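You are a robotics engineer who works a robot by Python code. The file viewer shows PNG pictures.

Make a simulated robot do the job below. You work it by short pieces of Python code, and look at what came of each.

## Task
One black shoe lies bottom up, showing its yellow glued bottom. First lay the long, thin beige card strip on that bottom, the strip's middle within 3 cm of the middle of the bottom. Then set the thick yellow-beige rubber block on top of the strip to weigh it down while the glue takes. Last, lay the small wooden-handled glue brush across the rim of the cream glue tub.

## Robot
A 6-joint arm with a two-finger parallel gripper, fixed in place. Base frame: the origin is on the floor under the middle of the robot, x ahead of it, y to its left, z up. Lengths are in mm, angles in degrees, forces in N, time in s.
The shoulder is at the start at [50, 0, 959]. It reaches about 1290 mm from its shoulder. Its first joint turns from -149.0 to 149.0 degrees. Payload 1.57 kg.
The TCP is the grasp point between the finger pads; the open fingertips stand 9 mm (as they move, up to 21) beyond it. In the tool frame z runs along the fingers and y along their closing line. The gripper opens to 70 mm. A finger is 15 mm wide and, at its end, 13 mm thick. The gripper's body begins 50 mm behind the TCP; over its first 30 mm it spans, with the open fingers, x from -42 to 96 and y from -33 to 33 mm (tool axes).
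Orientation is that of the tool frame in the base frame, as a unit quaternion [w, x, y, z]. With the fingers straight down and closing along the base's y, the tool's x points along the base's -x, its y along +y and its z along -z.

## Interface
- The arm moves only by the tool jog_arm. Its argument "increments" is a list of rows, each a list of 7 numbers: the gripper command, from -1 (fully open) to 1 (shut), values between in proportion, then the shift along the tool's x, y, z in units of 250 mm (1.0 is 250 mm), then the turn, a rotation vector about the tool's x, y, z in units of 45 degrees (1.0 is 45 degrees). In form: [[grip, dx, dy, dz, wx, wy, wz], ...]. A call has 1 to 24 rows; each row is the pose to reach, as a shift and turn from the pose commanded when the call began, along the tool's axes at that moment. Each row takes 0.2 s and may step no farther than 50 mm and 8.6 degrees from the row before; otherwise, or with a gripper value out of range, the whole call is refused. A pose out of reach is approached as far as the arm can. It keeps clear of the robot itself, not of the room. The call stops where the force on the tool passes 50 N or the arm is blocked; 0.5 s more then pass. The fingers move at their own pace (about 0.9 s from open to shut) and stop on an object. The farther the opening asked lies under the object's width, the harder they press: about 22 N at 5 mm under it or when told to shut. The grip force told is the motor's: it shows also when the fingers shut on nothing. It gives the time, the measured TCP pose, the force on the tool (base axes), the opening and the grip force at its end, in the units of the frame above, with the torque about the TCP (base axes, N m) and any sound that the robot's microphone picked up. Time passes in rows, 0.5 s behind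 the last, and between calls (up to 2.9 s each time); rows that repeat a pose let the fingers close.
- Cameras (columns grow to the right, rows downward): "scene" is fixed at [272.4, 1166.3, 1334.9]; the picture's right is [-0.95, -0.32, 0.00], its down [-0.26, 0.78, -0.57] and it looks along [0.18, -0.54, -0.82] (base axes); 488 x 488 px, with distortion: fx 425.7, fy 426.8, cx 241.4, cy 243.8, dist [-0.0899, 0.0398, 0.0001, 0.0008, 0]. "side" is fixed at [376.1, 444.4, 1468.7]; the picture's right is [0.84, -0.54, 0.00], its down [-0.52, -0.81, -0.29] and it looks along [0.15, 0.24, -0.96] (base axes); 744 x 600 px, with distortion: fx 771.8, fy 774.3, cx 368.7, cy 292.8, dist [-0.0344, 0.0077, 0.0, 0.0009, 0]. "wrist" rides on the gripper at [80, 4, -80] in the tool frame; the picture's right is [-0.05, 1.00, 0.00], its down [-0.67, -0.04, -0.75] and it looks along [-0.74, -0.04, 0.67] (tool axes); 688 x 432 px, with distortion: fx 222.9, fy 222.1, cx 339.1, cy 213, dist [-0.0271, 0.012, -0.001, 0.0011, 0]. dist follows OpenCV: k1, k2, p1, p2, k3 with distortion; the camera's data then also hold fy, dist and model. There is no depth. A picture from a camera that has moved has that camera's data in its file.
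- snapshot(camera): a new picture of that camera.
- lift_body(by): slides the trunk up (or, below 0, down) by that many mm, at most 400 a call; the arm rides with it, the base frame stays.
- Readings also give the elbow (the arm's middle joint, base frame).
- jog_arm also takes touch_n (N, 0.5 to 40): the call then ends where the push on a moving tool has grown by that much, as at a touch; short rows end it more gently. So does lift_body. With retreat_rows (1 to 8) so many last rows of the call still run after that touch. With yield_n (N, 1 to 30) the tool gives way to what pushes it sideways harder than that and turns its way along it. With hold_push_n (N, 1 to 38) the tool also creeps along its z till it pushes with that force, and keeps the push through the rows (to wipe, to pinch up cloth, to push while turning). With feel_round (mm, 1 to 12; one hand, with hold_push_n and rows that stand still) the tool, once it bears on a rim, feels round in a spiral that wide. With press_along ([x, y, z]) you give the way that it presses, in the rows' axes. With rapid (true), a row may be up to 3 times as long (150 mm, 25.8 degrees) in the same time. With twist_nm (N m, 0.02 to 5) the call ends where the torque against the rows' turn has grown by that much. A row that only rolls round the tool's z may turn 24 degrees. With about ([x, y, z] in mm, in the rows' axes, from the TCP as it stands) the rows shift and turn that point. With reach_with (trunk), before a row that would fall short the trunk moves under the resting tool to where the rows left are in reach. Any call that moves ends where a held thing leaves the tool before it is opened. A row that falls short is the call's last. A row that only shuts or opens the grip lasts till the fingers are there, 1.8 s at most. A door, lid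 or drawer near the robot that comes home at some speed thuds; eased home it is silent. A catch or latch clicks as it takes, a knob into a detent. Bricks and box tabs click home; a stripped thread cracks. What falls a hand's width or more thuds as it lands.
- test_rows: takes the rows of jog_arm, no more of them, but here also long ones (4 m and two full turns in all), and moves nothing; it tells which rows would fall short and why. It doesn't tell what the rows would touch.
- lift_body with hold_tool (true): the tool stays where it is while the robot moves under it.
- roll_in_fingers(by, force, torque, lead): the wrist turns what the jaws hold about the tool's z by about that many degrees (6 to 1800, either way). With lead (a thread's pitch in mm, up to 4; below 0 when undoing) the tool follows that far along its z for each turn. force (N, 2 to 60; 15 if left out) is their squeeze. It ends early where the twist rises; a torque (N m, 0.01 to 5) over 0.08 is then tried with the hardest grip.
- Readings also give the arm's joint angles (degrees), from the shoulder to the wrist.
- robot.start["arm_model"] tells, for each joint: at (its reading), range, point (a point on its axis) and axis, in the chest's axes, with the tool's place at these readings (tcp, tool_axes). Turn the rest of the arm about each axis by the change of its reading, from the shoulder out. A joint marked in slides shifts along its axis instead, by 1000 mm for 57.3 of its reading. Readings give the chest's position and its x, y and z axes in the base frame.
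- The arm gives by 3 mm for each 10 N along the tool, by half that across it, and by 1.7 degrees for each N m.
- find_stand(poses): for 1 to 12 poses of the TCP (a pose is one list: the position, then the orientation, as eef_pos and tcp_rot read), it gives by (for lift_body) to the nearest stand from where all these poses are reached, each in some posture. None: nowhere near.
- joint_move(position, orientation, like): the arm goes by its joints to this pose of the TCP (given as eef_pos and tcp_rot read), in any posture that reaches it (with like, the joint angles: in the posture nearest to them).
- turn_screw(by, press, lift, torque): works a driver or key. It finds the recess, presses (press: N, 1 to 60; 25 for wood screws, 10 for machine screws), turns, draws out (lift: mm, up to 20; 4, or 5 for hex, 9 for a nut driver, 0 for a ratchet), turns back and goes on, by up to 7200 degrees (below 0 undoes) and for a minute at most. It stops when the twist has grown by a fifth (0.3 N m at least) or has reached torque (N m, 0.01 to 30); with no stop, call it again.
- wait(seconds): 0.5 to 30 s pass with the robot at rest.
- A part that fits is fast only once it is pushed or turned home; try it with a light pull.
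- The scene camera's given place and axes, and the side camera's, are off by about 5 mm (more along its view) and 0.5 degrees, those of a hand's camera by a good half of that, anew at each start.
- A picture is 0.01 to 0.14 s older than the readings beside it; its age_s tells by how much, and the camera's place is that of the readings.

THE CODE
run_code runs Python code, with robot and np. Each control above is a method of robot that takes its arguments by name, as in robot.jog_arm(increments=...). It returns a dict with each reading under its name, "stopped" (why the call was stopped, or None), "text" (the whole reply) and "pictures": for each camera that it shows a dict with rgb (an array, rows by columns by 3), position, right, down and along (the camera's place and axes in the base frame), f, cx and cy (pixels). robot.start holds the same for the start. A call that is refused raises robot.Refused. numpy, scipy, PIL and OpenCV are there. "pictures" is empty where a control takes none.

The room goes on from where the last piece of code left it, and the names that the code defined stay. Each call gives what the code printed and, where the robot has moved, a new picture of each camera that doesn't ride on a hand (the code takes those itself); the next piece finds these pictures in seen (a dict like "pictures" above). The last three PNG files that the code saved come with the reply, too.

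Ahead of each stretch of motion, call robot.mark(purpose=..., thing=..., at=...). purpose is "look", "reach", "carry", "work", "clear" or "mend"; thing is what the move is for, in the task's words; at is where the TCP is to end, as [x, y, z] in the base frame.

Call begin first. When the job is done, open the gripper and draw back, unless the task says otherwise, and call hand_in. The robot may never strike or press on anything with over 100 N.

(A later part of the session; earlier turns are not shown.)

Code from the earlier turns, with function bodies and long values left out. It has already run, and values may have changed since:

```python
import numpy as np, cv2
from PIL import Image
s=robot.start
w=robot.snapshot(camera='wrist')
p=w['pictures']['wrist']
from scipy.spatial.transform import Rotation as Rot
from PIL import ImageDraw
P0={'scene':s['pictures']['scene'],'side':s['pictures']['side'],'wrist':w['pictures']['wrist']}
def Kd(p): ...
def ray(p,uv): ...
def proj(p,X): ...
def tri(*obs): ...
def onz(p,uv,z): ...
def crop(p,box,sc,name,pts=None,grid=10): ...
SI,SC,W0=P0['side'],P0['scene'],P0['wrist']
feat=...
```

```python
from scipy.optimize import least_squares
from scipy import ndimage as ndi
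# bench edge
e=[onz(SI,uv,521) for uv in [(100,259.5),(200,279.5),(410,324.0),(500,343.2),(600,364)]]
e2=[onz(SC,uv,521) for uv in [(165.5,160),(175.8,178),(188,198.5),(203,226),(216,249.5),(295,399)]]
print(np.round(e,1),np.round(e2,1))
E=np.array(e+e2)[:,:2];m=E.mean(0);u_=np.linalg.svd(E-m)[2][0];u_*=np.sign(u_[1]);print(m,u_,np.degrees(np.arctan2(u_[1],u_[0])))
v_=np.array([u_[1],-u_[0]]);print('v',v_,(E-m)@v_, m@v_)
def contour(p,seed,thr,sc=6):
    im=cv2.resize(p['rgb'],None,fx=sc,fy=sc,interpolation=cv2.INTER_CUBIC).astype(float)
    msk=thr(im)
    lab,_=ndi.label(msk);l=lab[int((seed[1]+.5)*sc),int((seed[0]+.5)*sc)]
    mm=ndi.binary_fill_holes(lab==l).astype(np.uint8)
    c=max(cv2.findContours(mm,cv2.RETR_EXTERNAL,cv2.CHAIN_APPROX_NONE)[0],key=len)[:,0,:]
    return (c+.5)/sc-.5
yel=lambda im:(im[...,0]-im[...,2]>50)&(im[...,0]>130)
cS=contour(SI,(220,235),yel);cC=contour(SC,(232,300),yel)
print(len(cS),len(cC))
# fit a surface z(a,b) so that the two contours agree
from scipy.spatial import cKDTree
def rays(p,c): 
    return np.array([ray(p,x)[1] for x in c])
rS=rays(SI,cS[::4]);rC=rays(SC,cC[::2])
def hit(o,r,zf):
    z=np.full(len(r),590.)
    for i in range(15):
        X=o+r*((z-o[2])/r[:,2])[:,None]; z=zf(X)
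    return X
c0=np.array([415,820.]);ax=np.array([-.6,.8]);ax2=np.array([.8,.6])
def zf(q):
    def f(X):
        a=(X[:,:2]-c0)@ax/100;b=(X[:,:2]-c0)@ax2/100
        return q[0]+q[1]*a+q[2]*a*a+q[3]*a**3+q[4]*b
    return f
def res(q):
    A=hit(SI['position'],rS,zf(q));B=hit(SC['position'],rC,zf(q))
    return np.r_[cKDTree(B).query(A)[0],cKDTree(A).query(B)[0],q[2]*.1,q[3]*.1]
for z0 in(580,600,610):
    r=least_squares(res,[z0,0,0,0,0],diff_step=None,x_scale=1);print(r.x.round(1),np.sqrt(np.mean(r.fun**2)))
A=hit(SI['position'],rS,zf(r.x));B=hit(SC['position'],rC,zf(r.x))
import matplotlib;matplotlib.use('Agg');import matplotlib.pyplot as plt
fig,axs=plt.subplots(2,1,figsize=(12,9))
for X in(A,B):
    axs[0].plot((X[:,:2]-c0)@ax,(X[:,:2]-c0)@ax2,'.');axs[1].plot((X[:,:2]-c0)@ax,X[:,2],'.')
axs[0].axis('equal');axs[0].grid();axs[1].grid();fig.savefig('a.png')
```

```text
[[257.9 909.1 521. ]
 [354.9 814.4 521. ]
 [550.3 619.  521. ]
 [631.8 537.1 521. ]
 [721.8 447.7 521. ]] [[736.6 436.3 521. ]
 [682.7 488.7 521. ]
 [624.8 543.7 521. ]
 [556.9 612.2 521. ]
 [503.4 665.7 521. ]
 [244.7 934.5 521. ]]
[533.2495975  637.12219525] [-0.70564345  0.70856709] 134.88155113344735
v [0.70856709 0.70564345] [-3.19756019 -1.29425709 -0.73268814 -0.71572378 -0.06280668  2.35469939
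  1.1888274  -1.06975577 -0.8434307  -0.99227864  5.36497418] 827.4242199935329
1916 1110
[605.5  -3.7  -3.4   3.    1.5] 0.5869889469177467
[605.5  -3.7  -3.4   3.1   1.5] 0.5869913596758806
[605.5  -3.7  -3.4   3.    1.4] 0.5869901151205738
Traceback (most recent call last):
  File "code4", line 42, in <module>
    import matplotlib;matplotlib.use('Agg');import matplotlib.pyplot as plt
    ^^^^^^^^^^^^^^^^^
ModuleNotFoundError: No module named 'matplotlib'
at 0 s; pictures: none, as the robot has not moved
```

```python
U=np.array([np.sqrt(.5),-np.sqrt(.5),0]);V=np.array([np.sqrt(.5),np.sqrt(.5),0]);Z=np.array([0,0,1.])
def B2(X): X=np.array(X,float);return np.stack([X@U,X@V,X@Z],-1)
def Wd(u,v,z): return u*U+v*V+z*Z
def ortho(p,z,ur,vr,sc=3,grid=20,marks=None):
    us=np.arange(ur[0],ur[1],1/sc);vs=np.arange(vr[1],vr[0],-1/sc)
    uu,vv=np.meshgrid(us,vs)
    X=uu[...,None]*U+vv[...,None]*V+z*Z
    Xc=(X-p['position'])@np.array([p['right'],p['down'],p['along']]).T
    x=Xc[...,0]/Xc[...,2];y=Xc[...,1]/Xc[...,2];r2=x*x+y*y;k1,k2,p1,p2,k3=p['dist']
    f=1+k1*r2+k2*r2*r2
    mx=(x*f+2*p1*x*y+p2*(r2+2*x*x))*p['f']+p['cx'];my=(y*f+p1*(r2+2*y*y)+2*p2*x*y)*p['fy']+p['cy']
    mx[Xc[...,2]<=0]=-10
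    im=Image.fromarray(cv2.remap(p['rgb'],mx.astype(np.float32),my.astype(np.float32),cv2.INTER_CUBIC))
    d=ImageDraw.Draw(im)
    for a in range(int(np.ceil(ur[0]/grid)*grid),int(ur[1]),grid):
        d.text(((a-ur[0])*sc+1,0),str(a),fill=(255,0,0))
        for b in range(int(np.ceil(vr[0]/grid)*grid),int(vr[1]),grid):
            X,Y=(a-ur[0])*sc,(vr[1]-b)*sc;d.ellipse([X-1.2,Y-1.2,X+1.2,Y+1.2],fill=(255,0,0))
    for b in range(int(np.ceil(vr[0]/grid)*grid),int(vr[1]),grid):
        d.text((0,(vr[1]-b)*sc-5),str(b),fill=(255,0,0))
    if marks is not None:
        for a,b in marks:
            X,Y=(a-ur[0])*sc,(vr[1]-b)*sc;d.ellipse([X-4,Y-4,X+4,Y+4],outline=(0,255,255))
    return im
def vstack(ims,name):
    o=Image.new('RGB',(max(i.width for i in ims),sum(i.height for i in ims)));y=0
    for i in ims:o.paste(i,(0,y));y+=i.height
    o.save(name)
def hstack(ims,name):
    o=Image.new('RGB',(sum(i.width for i in ims),max(i.height for i in ims)));x=0
    for i in ims:o.paste(i,(x,0));x+=i.width
    o.save(name)
Ab=B2(A);print(Ab.min(0),Ab.max(0))
for a in np.arange(Ab[:,0].min(),Ab[:,0].max(),15):
    k=abs(Ab[:,0]-a)<2;print(round(a),Ab[k,1].min().round(1),Ab[k,1].max().round(1),Ab[k,2].mean().round(1))
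vstack([ortho(p,604,(-400,0),(800,1060),3) for p in(SI,SC)],'a.png')
vstack([ortho(p,522,(-480,220),(780,1100),2) for p in(SI,SC)],'b.png')
```

```text
[-388.0276109   834.86793331  601.12357189] [-208.01101412  891.70102215  606.54773044]
-388 866.3 875.3 601.2
-373 858.1 882.3 601.5
-358 856.3 886.3 602.1
-343 855.0 886.5 602.8
-328 849.7 885.5 603.5
-313 848.6 888.4 604.2
-298 846.4 887.3 605.0
-283 840.6 887.2 605.5
-268 840.1 891.0 606.0
-253 839.2 889.9 606.2
-238 834.9 882.4 606.1
-223 841.6 877.8 605.6
-208 852.5 864.2 604.8
at 0 s; pictures: a.png, b.png
```

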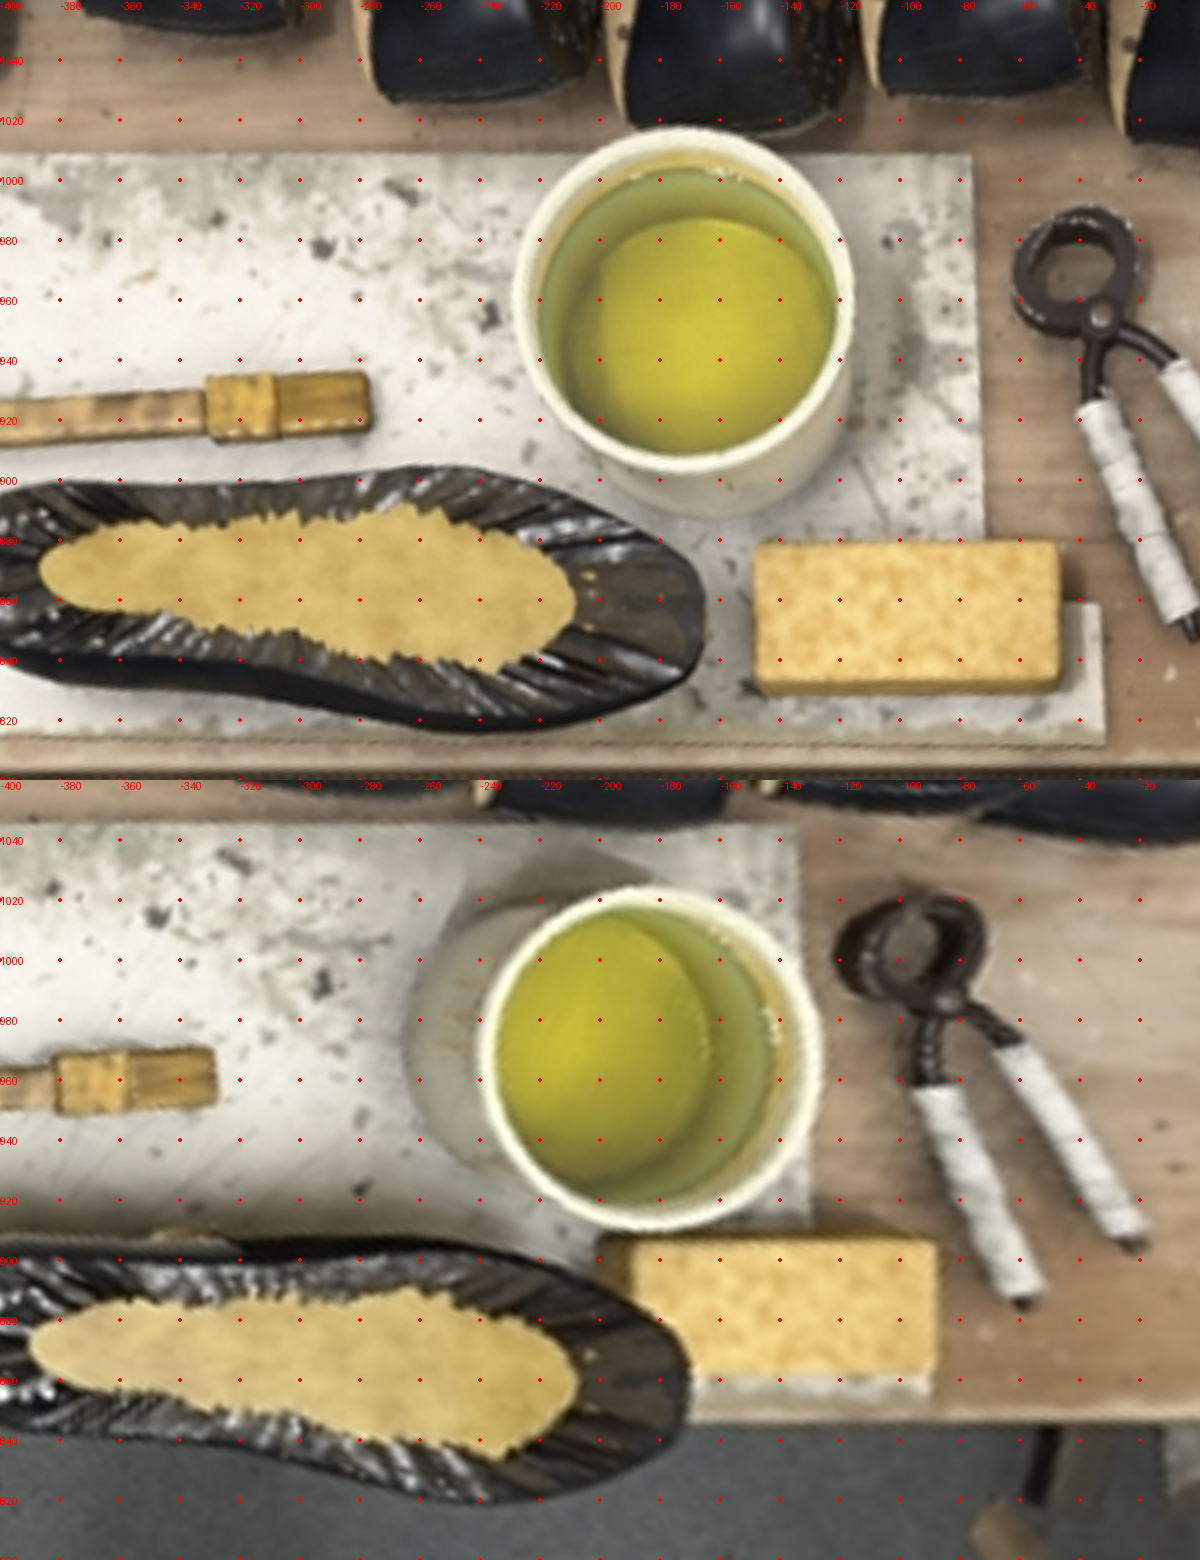

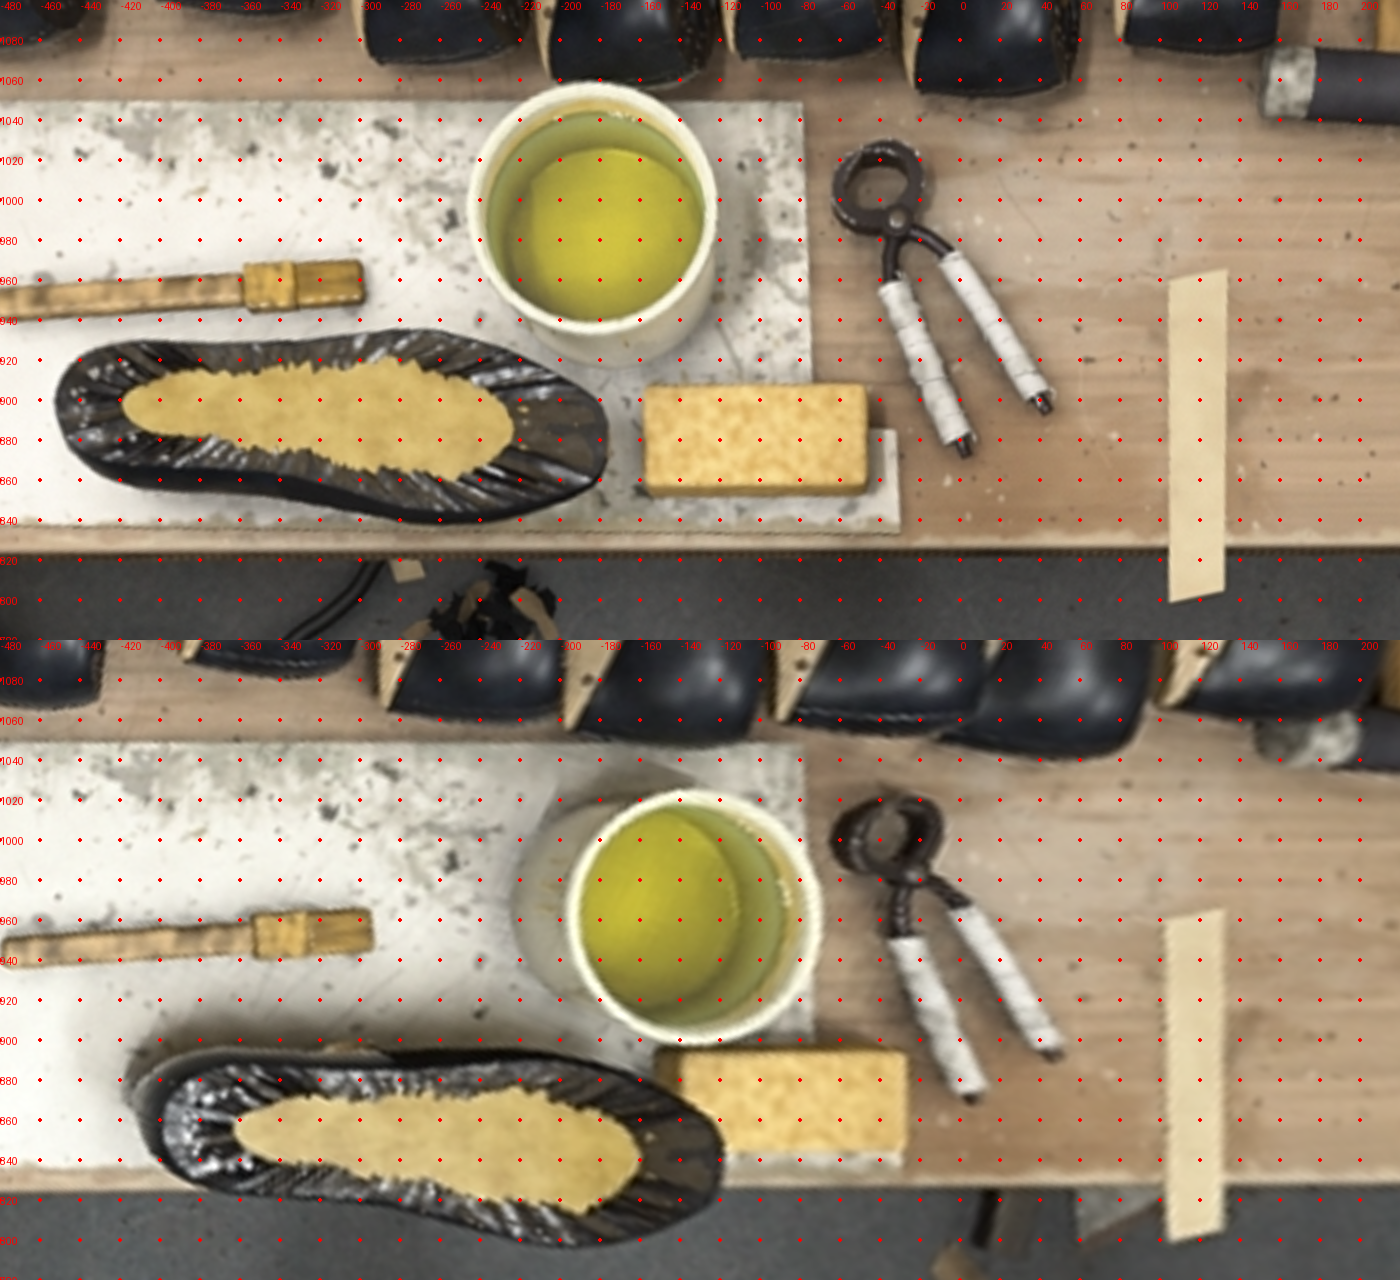

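```python
# tub rim: bright ridge points
def ridge(p,c,r0,r1,n=48):
    g=cv2.GaussianBlur(p['rgb'].astype(np.float32).sum(2),(0,0),.5);out=[]
    for t in np.linspace(0,2*np.pi,n,endpoint=False):
        X=np.array([Wd(c[0]+r*np.cos(t),c[1]+r*np.sin(t),c[2]) for r in np.arange(r0,r1,.25)])
        uv=proj(p,X);val=ndi.map_coordinates(g,[uv[:,1],uv[:,0]],order=3)
        out.append(uv[np.argmax(val)])
    return np.array(out)
o=[(p,ridge(p,(-177,968,588),49,62)) for p in(SI,SC)]
def res(q):
    return np.concatenate([[np.hypot(*(B2(onz(p,x,q[2]))[:2]-q[:2]))-q[3] for x in uv] for p,uv in o])
r=least_squares(res,[-177,968,588,55],loss='soft_l1',f_scale=.5);print('tub',r.x.round(1),np.median(abs(r.fun)))
# shelf edge
for z in(800,850,900,950,1000):
    print(z,B2([onz(SI,x,z) for x in[(380,0),(740,66)]]).round(0).tolist(),B2([onz(SC,x,z) for x in[(16,44),(165,486)]]).round(0).tolist())
print('stove',[B2(onz(SC,(350,440),z)).round(0) for z in(500,600,700,800,900)],[onz(SC,(350,440),z).round(0) for z in(600,800)])
for k,(a,b) in dict(handleEndFar=((113.5,166.8),(236.8,423)),handleEndNear=((112,177.3),(243.3,419.5)),ferA=((204.5,176),(203.5,366)),ferB=((202,192),(213.2,361)),tipFar=((247.3,183),(190.8,341)),tipNear=((245,197),(199.5,336.6)),
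   blkFL=((341,247.8),(193.5,268.5)),blkNR=((416.5,300.5),(194.5,225))).items():
    X,e=tri((SI,a),(SC,b));print(k,B2(X).round(1),e)
print([B2(onz(SI,x,550.5)).round(1) for x in[(340,247.5),(423.8,264),(416.5,301),(331.5,284)]])
def Rtool(ang,pitch=0):
    a=np.radians(ang);x=np.array([np.cos(a),np.sin(a),0]);z=-Z;y=np.cross(z,x)
    return Rot.from_matrix(np.c_[x,y,z])*Rot.from_euler('y',pitch,degrees=True)
def q2R(q): return Rot.from_quat([q[1],q[2],q[3],q[0]])
def R2q(R): q=R.as_quat();return [float(q[3]),float(q[0]),float(q[1]),float(q[2])]
cmd=dict(p=np.array(s['eef_pos']),R=q2R(s['tcp_rot']))
def row(p,R,g,base=None):
    b=base or cmd
    return [float(g)]+list(map(float,b['R'].inv().apply(p-b['p'])/250))+list(map(float,(b['R'].inv()*R).as_rotvec(degrees=True)/45))
print(B2(cmd['p']))
t=robot.test_rows(increments=[row(Wd(118.7,815,600),Rtool(225),0),row(Wd(118.7,815,535),Rtool(225),0),row(Wd(-230,860,640),Rtool(312),0),row(Wd(-380,950,540),Rtool(318),0)]);print(t['text'])
print(robot.find_stand(poses=[list(map(float,Wd(118.7,815,535)))+R2q(Rtool(225)),list(map(float,Wd(-230,860,640)))+R2q(Rtool(312))])['text'])
```

```text
tub [-174.6  966.1  590.2   55.9] 0.1628807819964031
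800 [[-146.0, 1082.0, 800.0], [222.0, 1084.0, 800.0]] [[462.0, 1080.0, 800.0], [-557.0, 1076.0, 800.0]]
850 [[-139.0, 1044.0, 850.0], [202.0, 1047.0, 850.0]] [[359.0, 1074.0, 850.0], [-564.0, 1070.0, 850.0]]
900 [[-131.0, 1007.0, 900.0], [181.0, 1009.0, 900.0]] [[257.0, 1068.0, 900.0], [-571.0, 1065.0, 900.0]]
950 [[-124.0, 969.0, 950.0], [161.0, 971.0, 950.0]] [[155.0, 1062.0, 950.0], [-578.0, 1059.0, 950.0]]
1000 [[-117.0, 932.0, 1000.0], [141.0, 934.0, 1000.0]] [[53.0, 1056.0, 1000.0], [-585.0, 1054.0, 1000.0]]
stove [array([-595.,  776.,  500.]), array([-599.,  805.,  600.]), array([-604.,  834.,  700.]), array([-608.,  863.,  800.]), array([-613.,  892.,  900.])] [array([145., 993., 600.]), array([ 180., 1040.,  800.])]
handleEndFar [-479.6  951.6  530.4] [0.2, 0.2]
handleEndNear [-478.6  937.8  526.6] [0.2, 0.2]
ferA [-356.2  963.4  531.2] [0.8, 0.8]
ferB [-354.3  942.   527.5] [0.7, 0.7]
tipFar [-298.   965.8  530.6] [1.0, 1.0]
tipNear [-296.3  946.4  528.9] [1.0, 1.0]
blkFL [-154.2  897.8  547.2] [0.9, 0.9]
blkNR [-47.  850.2 548.3] [0.7, 0.7]
[array([-154.7,  897.6,  550.5]), array([-47. , 898.7, 550.5]), array([-46.5, 849.5, 550.5]), array([-154.3,  848.5,  550.5])]
[ 32.88046533 642.97219613 771.5       ]
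would fall short: row 1, 2, 3, 4 (row 1: the arm can't take that pose from this posture; short by 256.0 mm and 45.0 degrees; no clear posture reaches the last pose from here; with reach_with the robot looks for a place from which the rows are in reach)
by: None
at 0 s; pictures: scene, side
```

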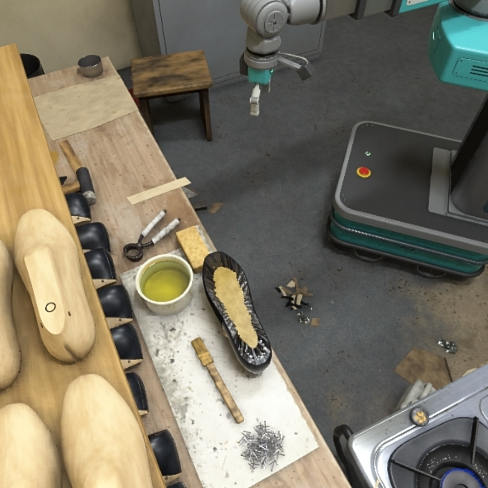

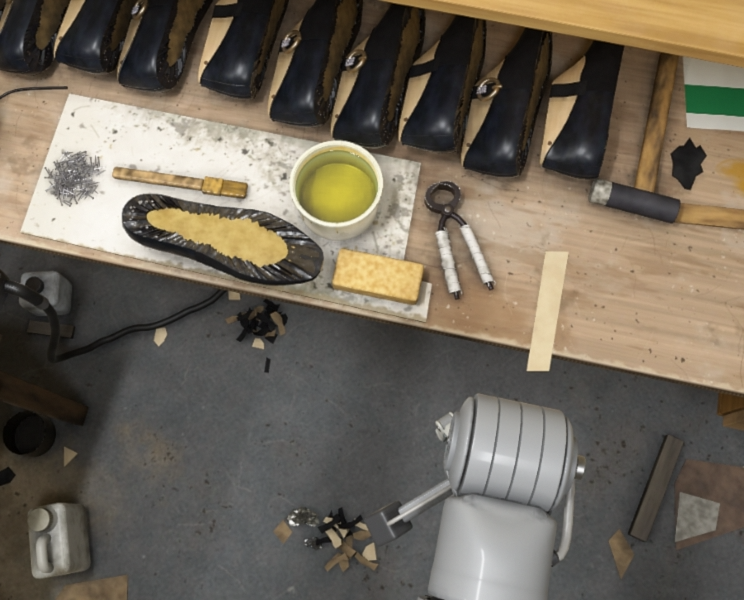

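```python
for dz in(0,-10,-20,-30,-40,-50,-60,-80,-100,-120,20,40,60,80,100):
    t=robot.test_rows(increments=[row(Wd(118.7,815,771.5+dz),Rtool(225),0)]);print(dz,t['text'])
for P,a in[((118.7,815,535),225),((-230,860,625),312),((-380,950,540),318),((-100,874,550),315),((-175,966,610),315)]:
    print(P,robot.find_stand(poses=[list(map(float,Wd(*P)))+R2q(Rtool(a))])['text'])
for z in(560,580,600,620,640):
    print(z,robot.find_stand(poses=[list(map(float,Wd(118.7,815,535)))+R2q(Rtool(225)),list(map(float,Wd(118.7,815,z)))+R2q(Rtool(225))])['text'])
```

```text
0 every row is in reach
-10 would fall short: row 1 (row 1: the arm can't take that pose from this posture; short by 139.0 mm and 33.0 degrees; no clear posture reaches the last pose from here; with reach_with the robot looks for a place from which the rows are in reach)
-20 would fall short: row 1 (row 1: the arm can't take that pose from this posture; short by 172.0 mm and 41.0 degrees; no clear posture reaches the last pose from here; with reach_with the robot looks for a place from which the rows are in reach)
-30 would fall short: row 1 (row 1: the arm can't take that pose from this posture; short by 184.0 mm and 43.0 degrees; no clear posture reaches the last pose from here; with reach_with the robot looks for a place from which the rows are in reach)
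-40 would fall short: row 1 (row 1: the arm can't take that pose from this posture; short by 186.0 mm and 43.0 degrees; no clear posture reaches the last pose from here; with reach_with the robot looks for a place from which the rows are in reach)
-50 would fall short: row 1 (row 1: the arm can't take that pose from this posture; short by 193.0 mm and 44.0 degrees; the last pose is in reach with the trunk moved by -50.0 mm; with reach_with the robot looks for a place from which the rows are in reach)
-60 would fall short: row 1 (row 1: the arm can't take that pose from this posture; short by 197.0 mm and 45.0 degrees; no clear posture reaches the last pose from here; with reach_with the robot looks for a place from which the rows are in reach)
-80 would fall short: row 1 (row 1: the arm can't take that pose from this posture; short by 206.0 mm and 45.0 degrees; no clear posture reaches the last pose from here; with reach_with the robot looks for a place from which the rows are in reach)
-100 would fall short: row 1 (row 1: the arm can't take that pose from this posture; short by 214.0 mm and 45.0 degrees; the last pose is in reach with the trunk moved by -100.0 mm; with reach_with the robot looks for a place from which the rows are in reach)
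-120 would fall short: row 1 (row 1: the arm can't take that pose from this posture; short by 225.0 mm and 45.0 degrees; no clear posture reaches the last pose from here; with reach_with the robot looks for a place from which the rows are in reach)
20 would fall short: row 1 (row 1: the arm can't take that pose from this posture; short by 181.0 mm and 43.0 degrees; no clear posture reaches the last pose from here; with reach_with the robot looks for a place from which the rows are in reach)
40 would fall short: row 1 (row 1: the arm can't take that pose from this posture; short by 186.0 mm and 43.0 degrees; no clear posture reaches the last pose from here; with reach_with the robot looks for a place from which the rows are in reach)
60 would fall short: row 1 (row 1: the arm can't take that pose from this posture; short by 198.0 mm and 45.0 degrees; no clear posture reaches the last pose from here; with reach_with the robot looks for a place from which the rows are in reach)
80 would fall short: row 1 (row 1: the arm can't take that pose from this posture; short by 206.0 mm and 45.0 degrees; no clear posture reaches the last pose from here; with reach_with the robot looks for a place from which the rows are in reach)
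100 would fall short: row 1 (row 1: the arm can't take that pose from this posture; short by 215.0 mm and 45.0 degrees; the last pose is in reach with the trunk moved by 100.0 mm; with reach_with the robot looks for a place from which the rows are in reach)
(118.7, 815, 535) by: None
(-230, 860, 625) by: None
(-380, 950, 540) by: None
(-100, 874, 550) by: None
(-175, 966, 610) by: None
560 by: None
580 by: None
600 by: None
620 by: None
640 by: None
at 0 s; pictures: scene, side
```

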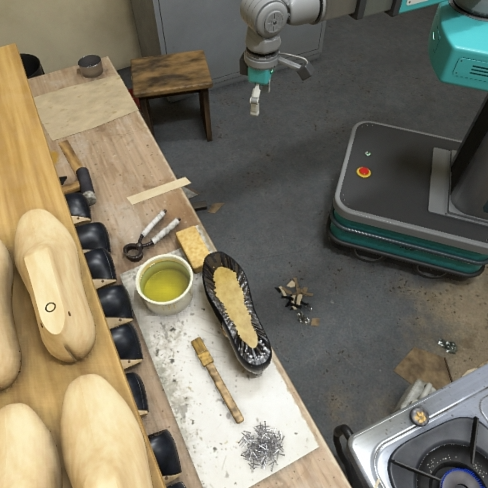

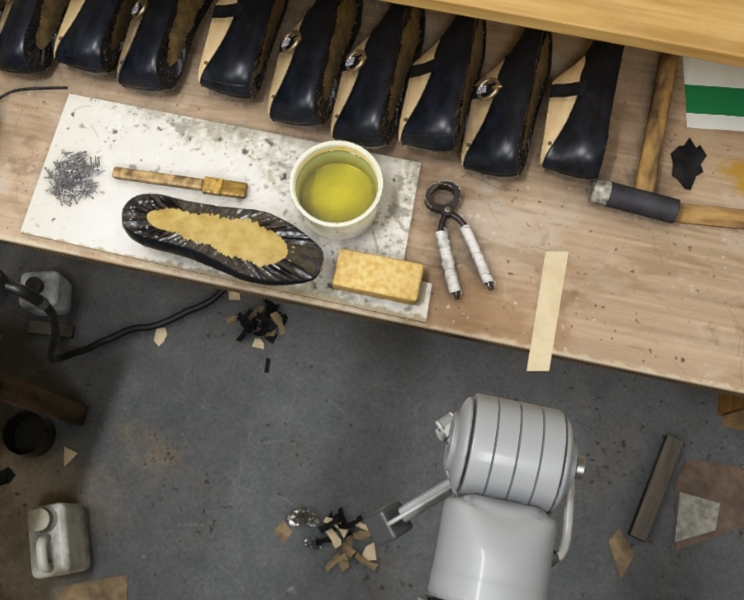

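```python
from scipy.spatial.transform import Slerp
from scipy.interpolate import PchipInterpolator
def gcmd(mm): return float(np.clip(1-2*mm/70,-1,1))
def plan(wps,n=None,step=35,astep=7.5,g0=None,ease=True):
    """wps: list of (uvz, ang, pitch, opening); smooth path from the commanded pose"""
    x=cmd['R'].apply([1,0,0]);a0=np.degrees(np.arctan2(x[1],x[0]))%360;p0=np.degrees(np.arcsin(np.clip(x[2],-1,1)))
    K=np.array([list(B2(cmd['p']))+[a0,p0,cmd.get('g',70) if g0 is None else g0]]+[list(P)+[a,pt,g] for P,a,pt,g in wps],float)
    d=np.maximum(np.linalg.norm(np.diff(K[:,:3],axis=0),axis=1)/step,np.linalg.norm(np.diff(K[:,3:5],axis=0),axis=1)/astep)+1e-6
    t=np.r_[0,np.cumsum(d)];f=PchipInterpolator(t,K)
    N=n or max(2,int(np.ceil(t[-1]*1.25)))
    while True:
        x=np.arange(1,N+1)/N
        if ease: x=.5*x+.5*(x*x*(3-2*x))
        Q=f(x*t[-1]);QQ=np.vstack([K[:1],Q])
        if np.linalg.norm(np.diff(QQ[:,:3],axis=0),axis=1).max()<49 and np.linalg.norm(np.diff(QQ[:,3:5],axis=0),axis=1).max()<8.4:break
        N+=1
    return Q
def rows_of(Q): return [row(Wd(*q[:3]),Rtool(q[3],q[4]),gcmd(q[5])) for q in Q]
def show(r):
    print({k:v for k,v in r.items() if k not in('pictures','text','chest axes','elbow')});print('uvz',B2(r['eef_pos']).round(1))
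def go(Q,**kw):
    r=robot.jog_arm(increments=rows_of(Q),**kw)
    q=Q[-1];cmd['g']=q[5]
    if r['stopped'] is None and np.linalg.norm(np.array(r['eef_pos'])-Wd(*q[:3]))<3:
        cmd['p']=Wd(*q[:3]);cmd['R']=Rtool(q[3],q[4])
    else:
        cmd['p']=np.array(r['eef_pos']);cmd['R']=q2R(r['tcp_rot']);print('!! resynced')
    print(r['text']);print('uvz',B2(r['eef_pos']).round(1));return r
print(Rtool(225,10).apply([1,0,0]),Rtool(225,10).apply([0,0,1]))
for dz in(-1,-2,-3,-5,-8):
    print(dz,robot.test_rows(increments=[row(Wd(118.7,815,771.5+dz),Rtool(225),0)])['text'][:150])
Q=plan([((90,770,730),215,0,55),((118.7,812,610),225,0,45)])
print(Q.round(0));print(robot.test_rows(increments=rows_of(Q))['text'])
for P,a in[((-230,860),312),((-380,950),318),((-100,874),315),((-175,966),315)]:
    print(robot.test_rows(increments=[row(Wd(118.7,815,771.5),Rtool(225),0),row(Wd(*P,771.5),Rtool(a),0)])['text'])
```

```text
[-0.69636424 -0.69636424  0.17364818] [-0.1227878  -0.1227878  -0.98480775]
-1 every row is in reach
-2 would fall short: row 1 (row 1: the arm can't take that pose from this posture; short by 21.0 mm and 5.0 degrees; no clear posture reaches the last po
-3 would fall short: row 1 (row 1: the arm can't take that pose from this posture; short by 53.0 mm and 13.0 degrees; no clear posture reaches the last p
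-5 would fall short: row 1 (row 1: the arm can't take that pose from this posture; short by 95.0 mm and 23.0 degrees; no clear posture reaches the last p
-8 would fall short: row 1 (row 1: the arm can't take that pose from this posture; short by 129.0 mm and 30.0 degrees; no clear posture reaches the last 
[[ 40. 660. 771. 185.   0.  68.]
 [ 49. 682. 768. 191.   0.  66.]
 [ 59. 706. 763. 198.   0.  64.]
 [ 70. 731. 754. 205.   0.  61.]
 [ 81. 753. 743. 210.   0.  58.]
 [ 90. 770. 730. 215.   0.  55.]
 [ 98. 784. 711. 219.   0.  52.]
 [106. 796. 685. 221.   0.  50.]
 [112. 804. 656. 223.   0.  48.]
 [116. 809. 630. 225.   0.  46.]
 [119. 812. 610. 225.   0.  45.]]
would fall short: row 2, 3, 4, 5, 6, 7, 8, 9, 10, 11 (row 2: the arm can't take that pose from this posture; short by 12.0 mm and 3.0 degrees; no clear posture reaches the last pose from here; with reach_with the robot looks for a place from which the rows are in reach)
every row is in reach
would fall short: row 2 (row 2: the arm can't take that pose from this posture; short by 71.0 mm and 12.0 degrees; another posture of the arm reaches the last pose; with reach_with the robot looks for a place from which the rows are in reach)
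every row is in reach
every row is in reach
at 0 s; pictures: scene, side
```

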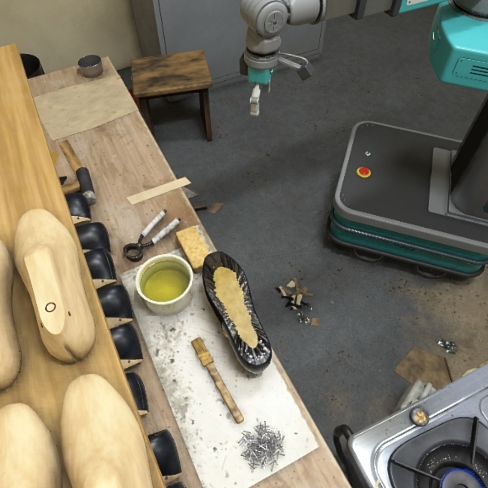

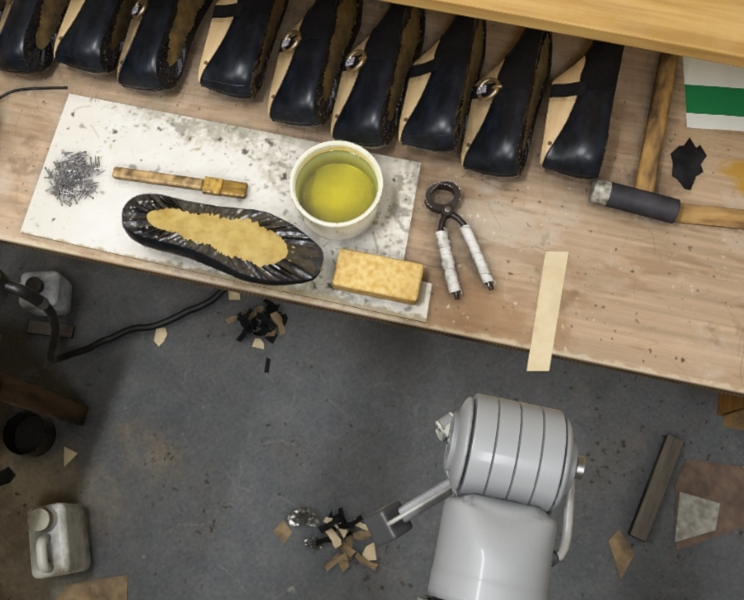

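```python
robot.mark(purpose='reach',thing='beige card strip',at=list(map(float,Wd(118.7,815,536))))
Q=plan([((108,795,771.5),221,0,50),((118.7,814,750),225,0,46),((118.7,814,620),225,0,46)])
print(Q.round(0))
r=go(Q)
w1=robot.snapshot(camera='wrist')['pictures']['wrist']
Image.fromarray(w1['rgb']).resize((1376,864),Image.LANCZOS).save('w.png')
```

```text
[[ 40. 658. 772. 185.   0.  69.]
 [ 49. 678. 772. 190.   0.  67.]
 [ 60. 700. 772. 197.   0.  64.]
 [ 71. 724. 772. 203.   0.  61.]
 [ 84. 748. 772. 210.   0.  58.]
 [ 96. 773. 772. 216.   0.  54.]
 [109. 796. 771. 221.   0.  50.]
 [119. 814. 747. 225.   0.  46.]
 [119. 814. 719. 225.   0.  46.]
 [119. 814. 692. 225.   0.  46.]
 [119. 814. 665. 225.   0.  46.]
 [119. 814. 640. 225.   0.  46.]
 [119. 814. 620. 225.   0.  46.]]
!! resynced
clock: 1.9
eef_pos: [642.2, 489.3, 771.7]
tcp_rot: [-0.001, -0.354, 0.935, 0.001]
contact_force: [-0.6, 0.6, 0.0]
wrist_torque: [0.01, -0.01, 0.03]
opening: 46.2
gripper_force: 0.0
joint angles: [-39.4, 0.0, 8.2, 8.2, 0.2, -90.2, -2.1]
elbow: [567.8, 421.6, 958.6]
out of reach, approached as far as the arm can: row 8 (row 8: the arm can't take that pose from this posture; short by 31.0 mm and 4.0 degrees)
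joints allow a turn about the tool's z of: [170.0, -170.0]
trunk travel left (down, up): [-454.0, 516.0]
chest position: [-0.0, -0.3, 958.8]
chest axes: [[1.0, 0.0004, 0.0], [-0.0004, 1.0, -0.0001], [0.0, 0.0001, 1.0]]
uvz [108.1 800.1 771.7]
at 2 s; pictures: scene, side, w.png
```

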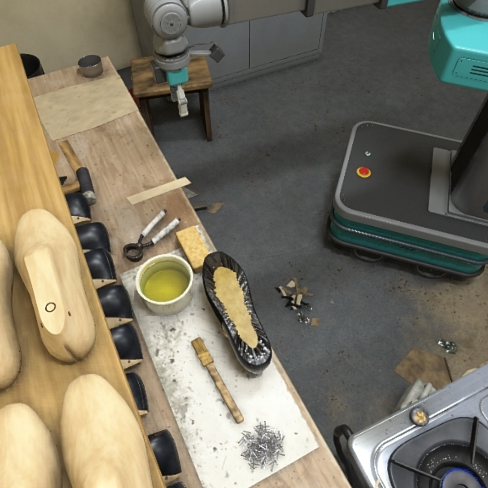

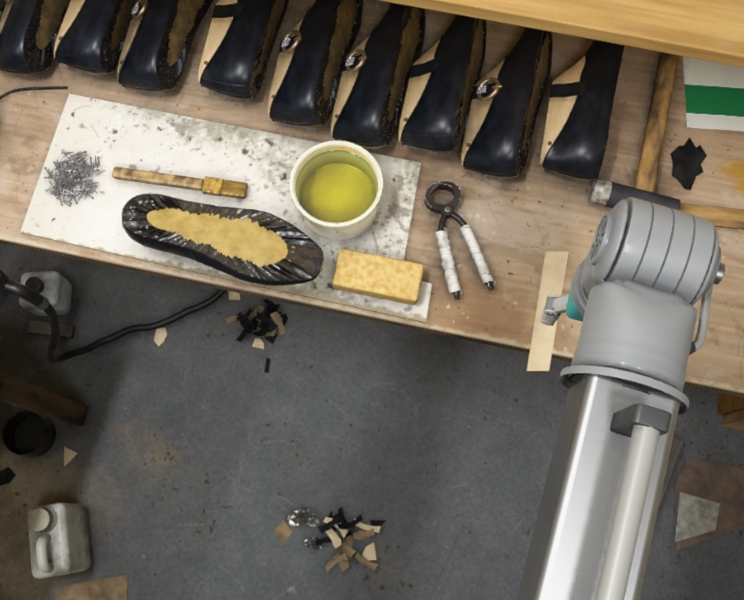

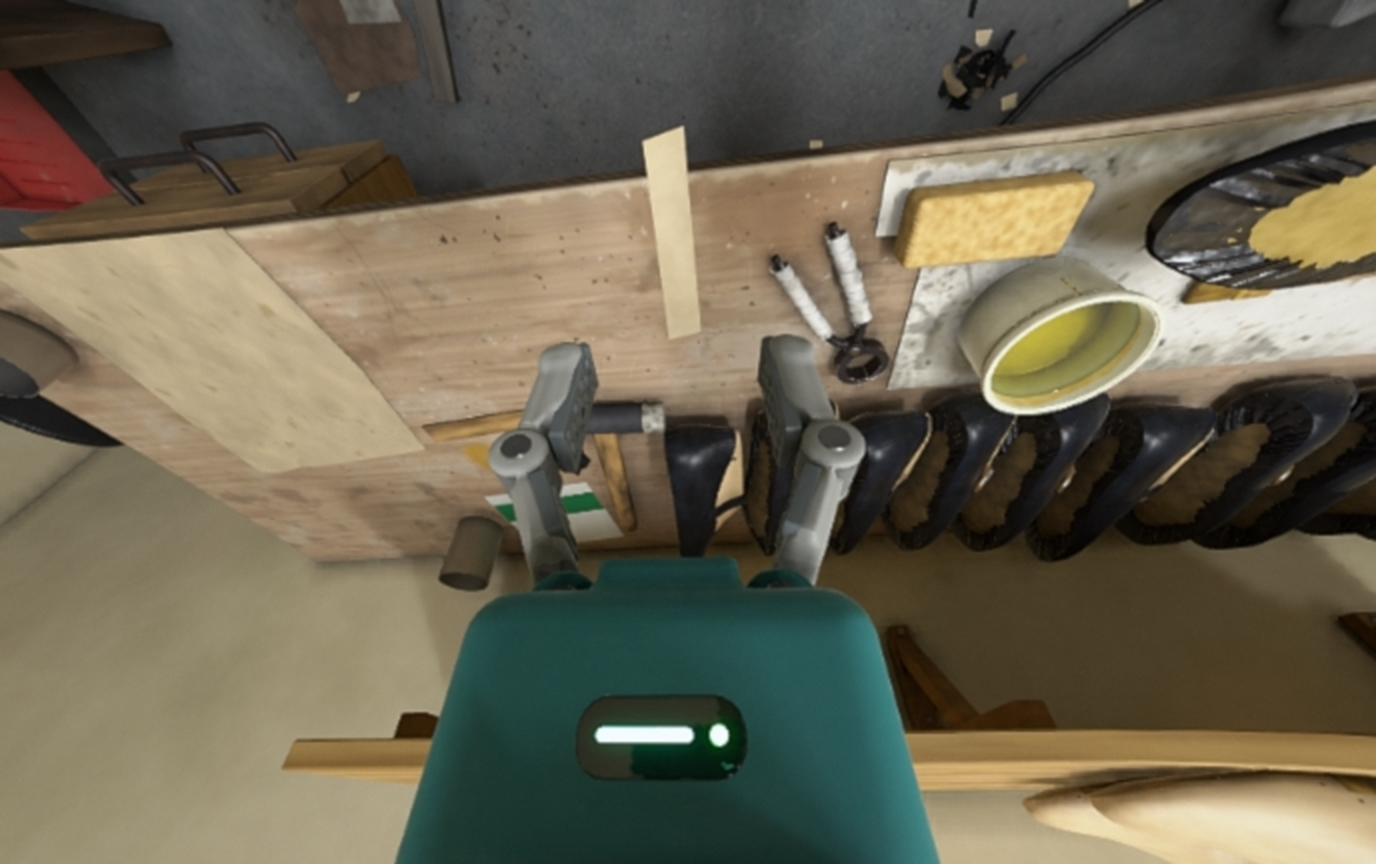

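```python
def lift(by,**kw):
    r=robot.lift_body(by=float(by),**kw)
    cmd['p']=np.array(r['eef_pos']);cmd['R']=q2R(r['tcp_rot'])
    print(r['text']);print('uvz',B2(r['eef_pos']).round(1));return r
def wsnap(name='w.png'):
    p=robot.snapshot(camera='wrist')['pictures']['wrist']
    Image.fromarray(p['rgb']).resize((1376,864),Image.LANCZOS).save(name);return p
r=lift(570-771.7);cmd['g']=46
w2=wsnap()
```

```text
clock: 4.8
eef_pos: [641.9, 488.7, 569.9]
tcp_rot: [-0.001, -0.353, 0.936, 0.001]
contact_force: [0.0, 0.8, -0.4]
wrist_torque: [0.01, 0.01, 0.02]
opening: 46.2
gripper_force: 0.0
joint angles: [-39.4, 0.0, 8.2, 8.2, 0.2, -90.1, -1.9]
elbow: [563.5, 424.6, 757.7]
trunk travel left (down, up): [-252.0, 718.0]
chest position: [0.5, 0.9, 757.3]
chest axes: [[1.0, 0.0003, -0.0001], [-0.0003, 1.0, -0.0001], [0.0001, 0.0001, 1.0]]
uvz [108.3 799.5 569.9]
at 5 s; pictures: scene, side, w.png
```

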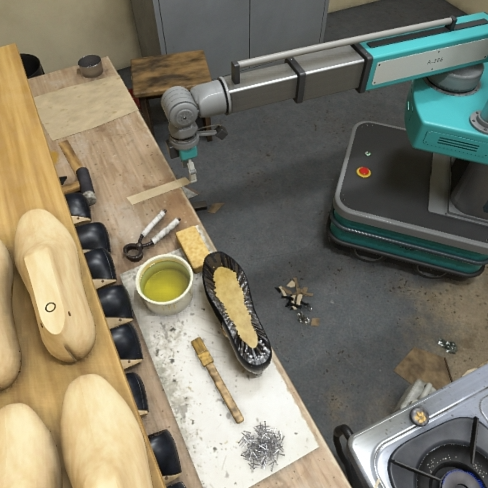

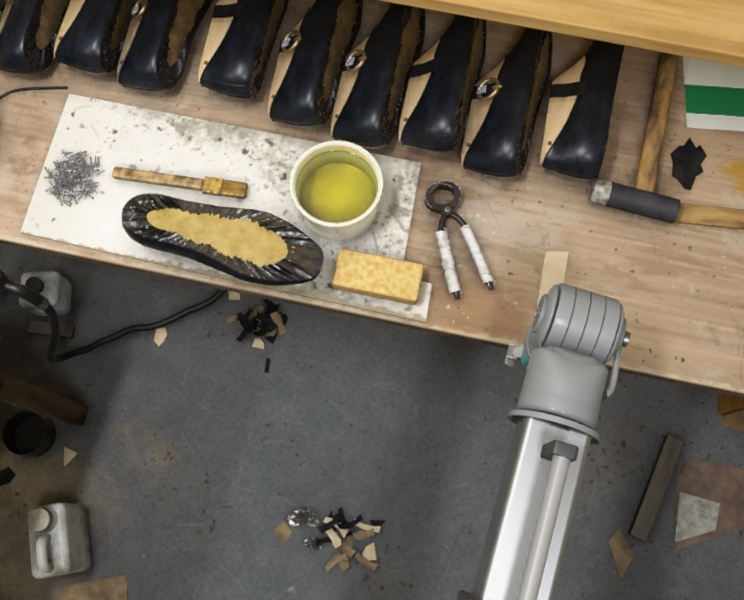

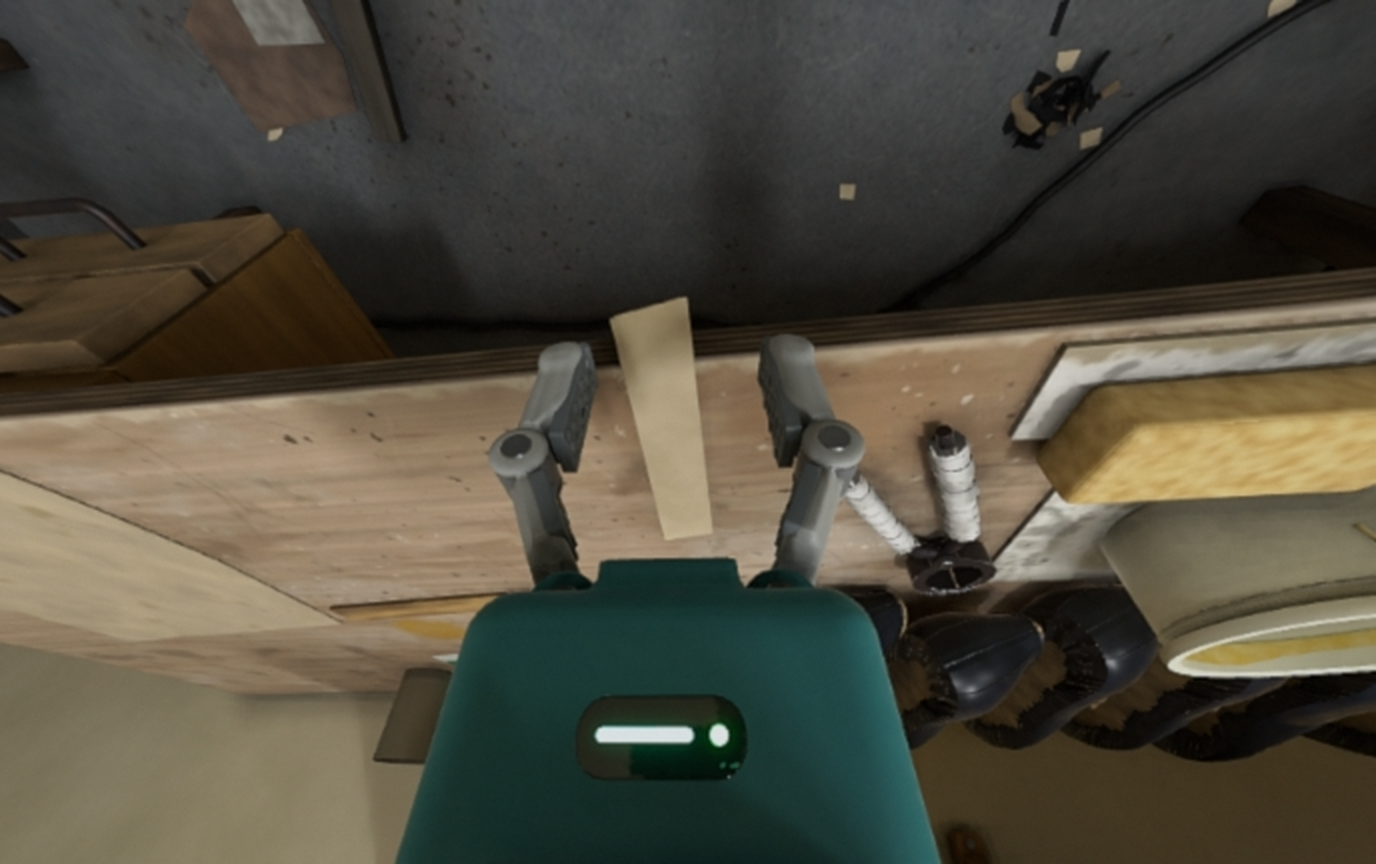

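```python
crop(w2,(235,135,445,285),7,'a.png')
crop(w1,(310,50,560,210),6,'b.png')
crop(w2,(420,150,600,310),7,'c.png')
```

```text
at 5 s; pictures: a.png, b.png, c.png
```

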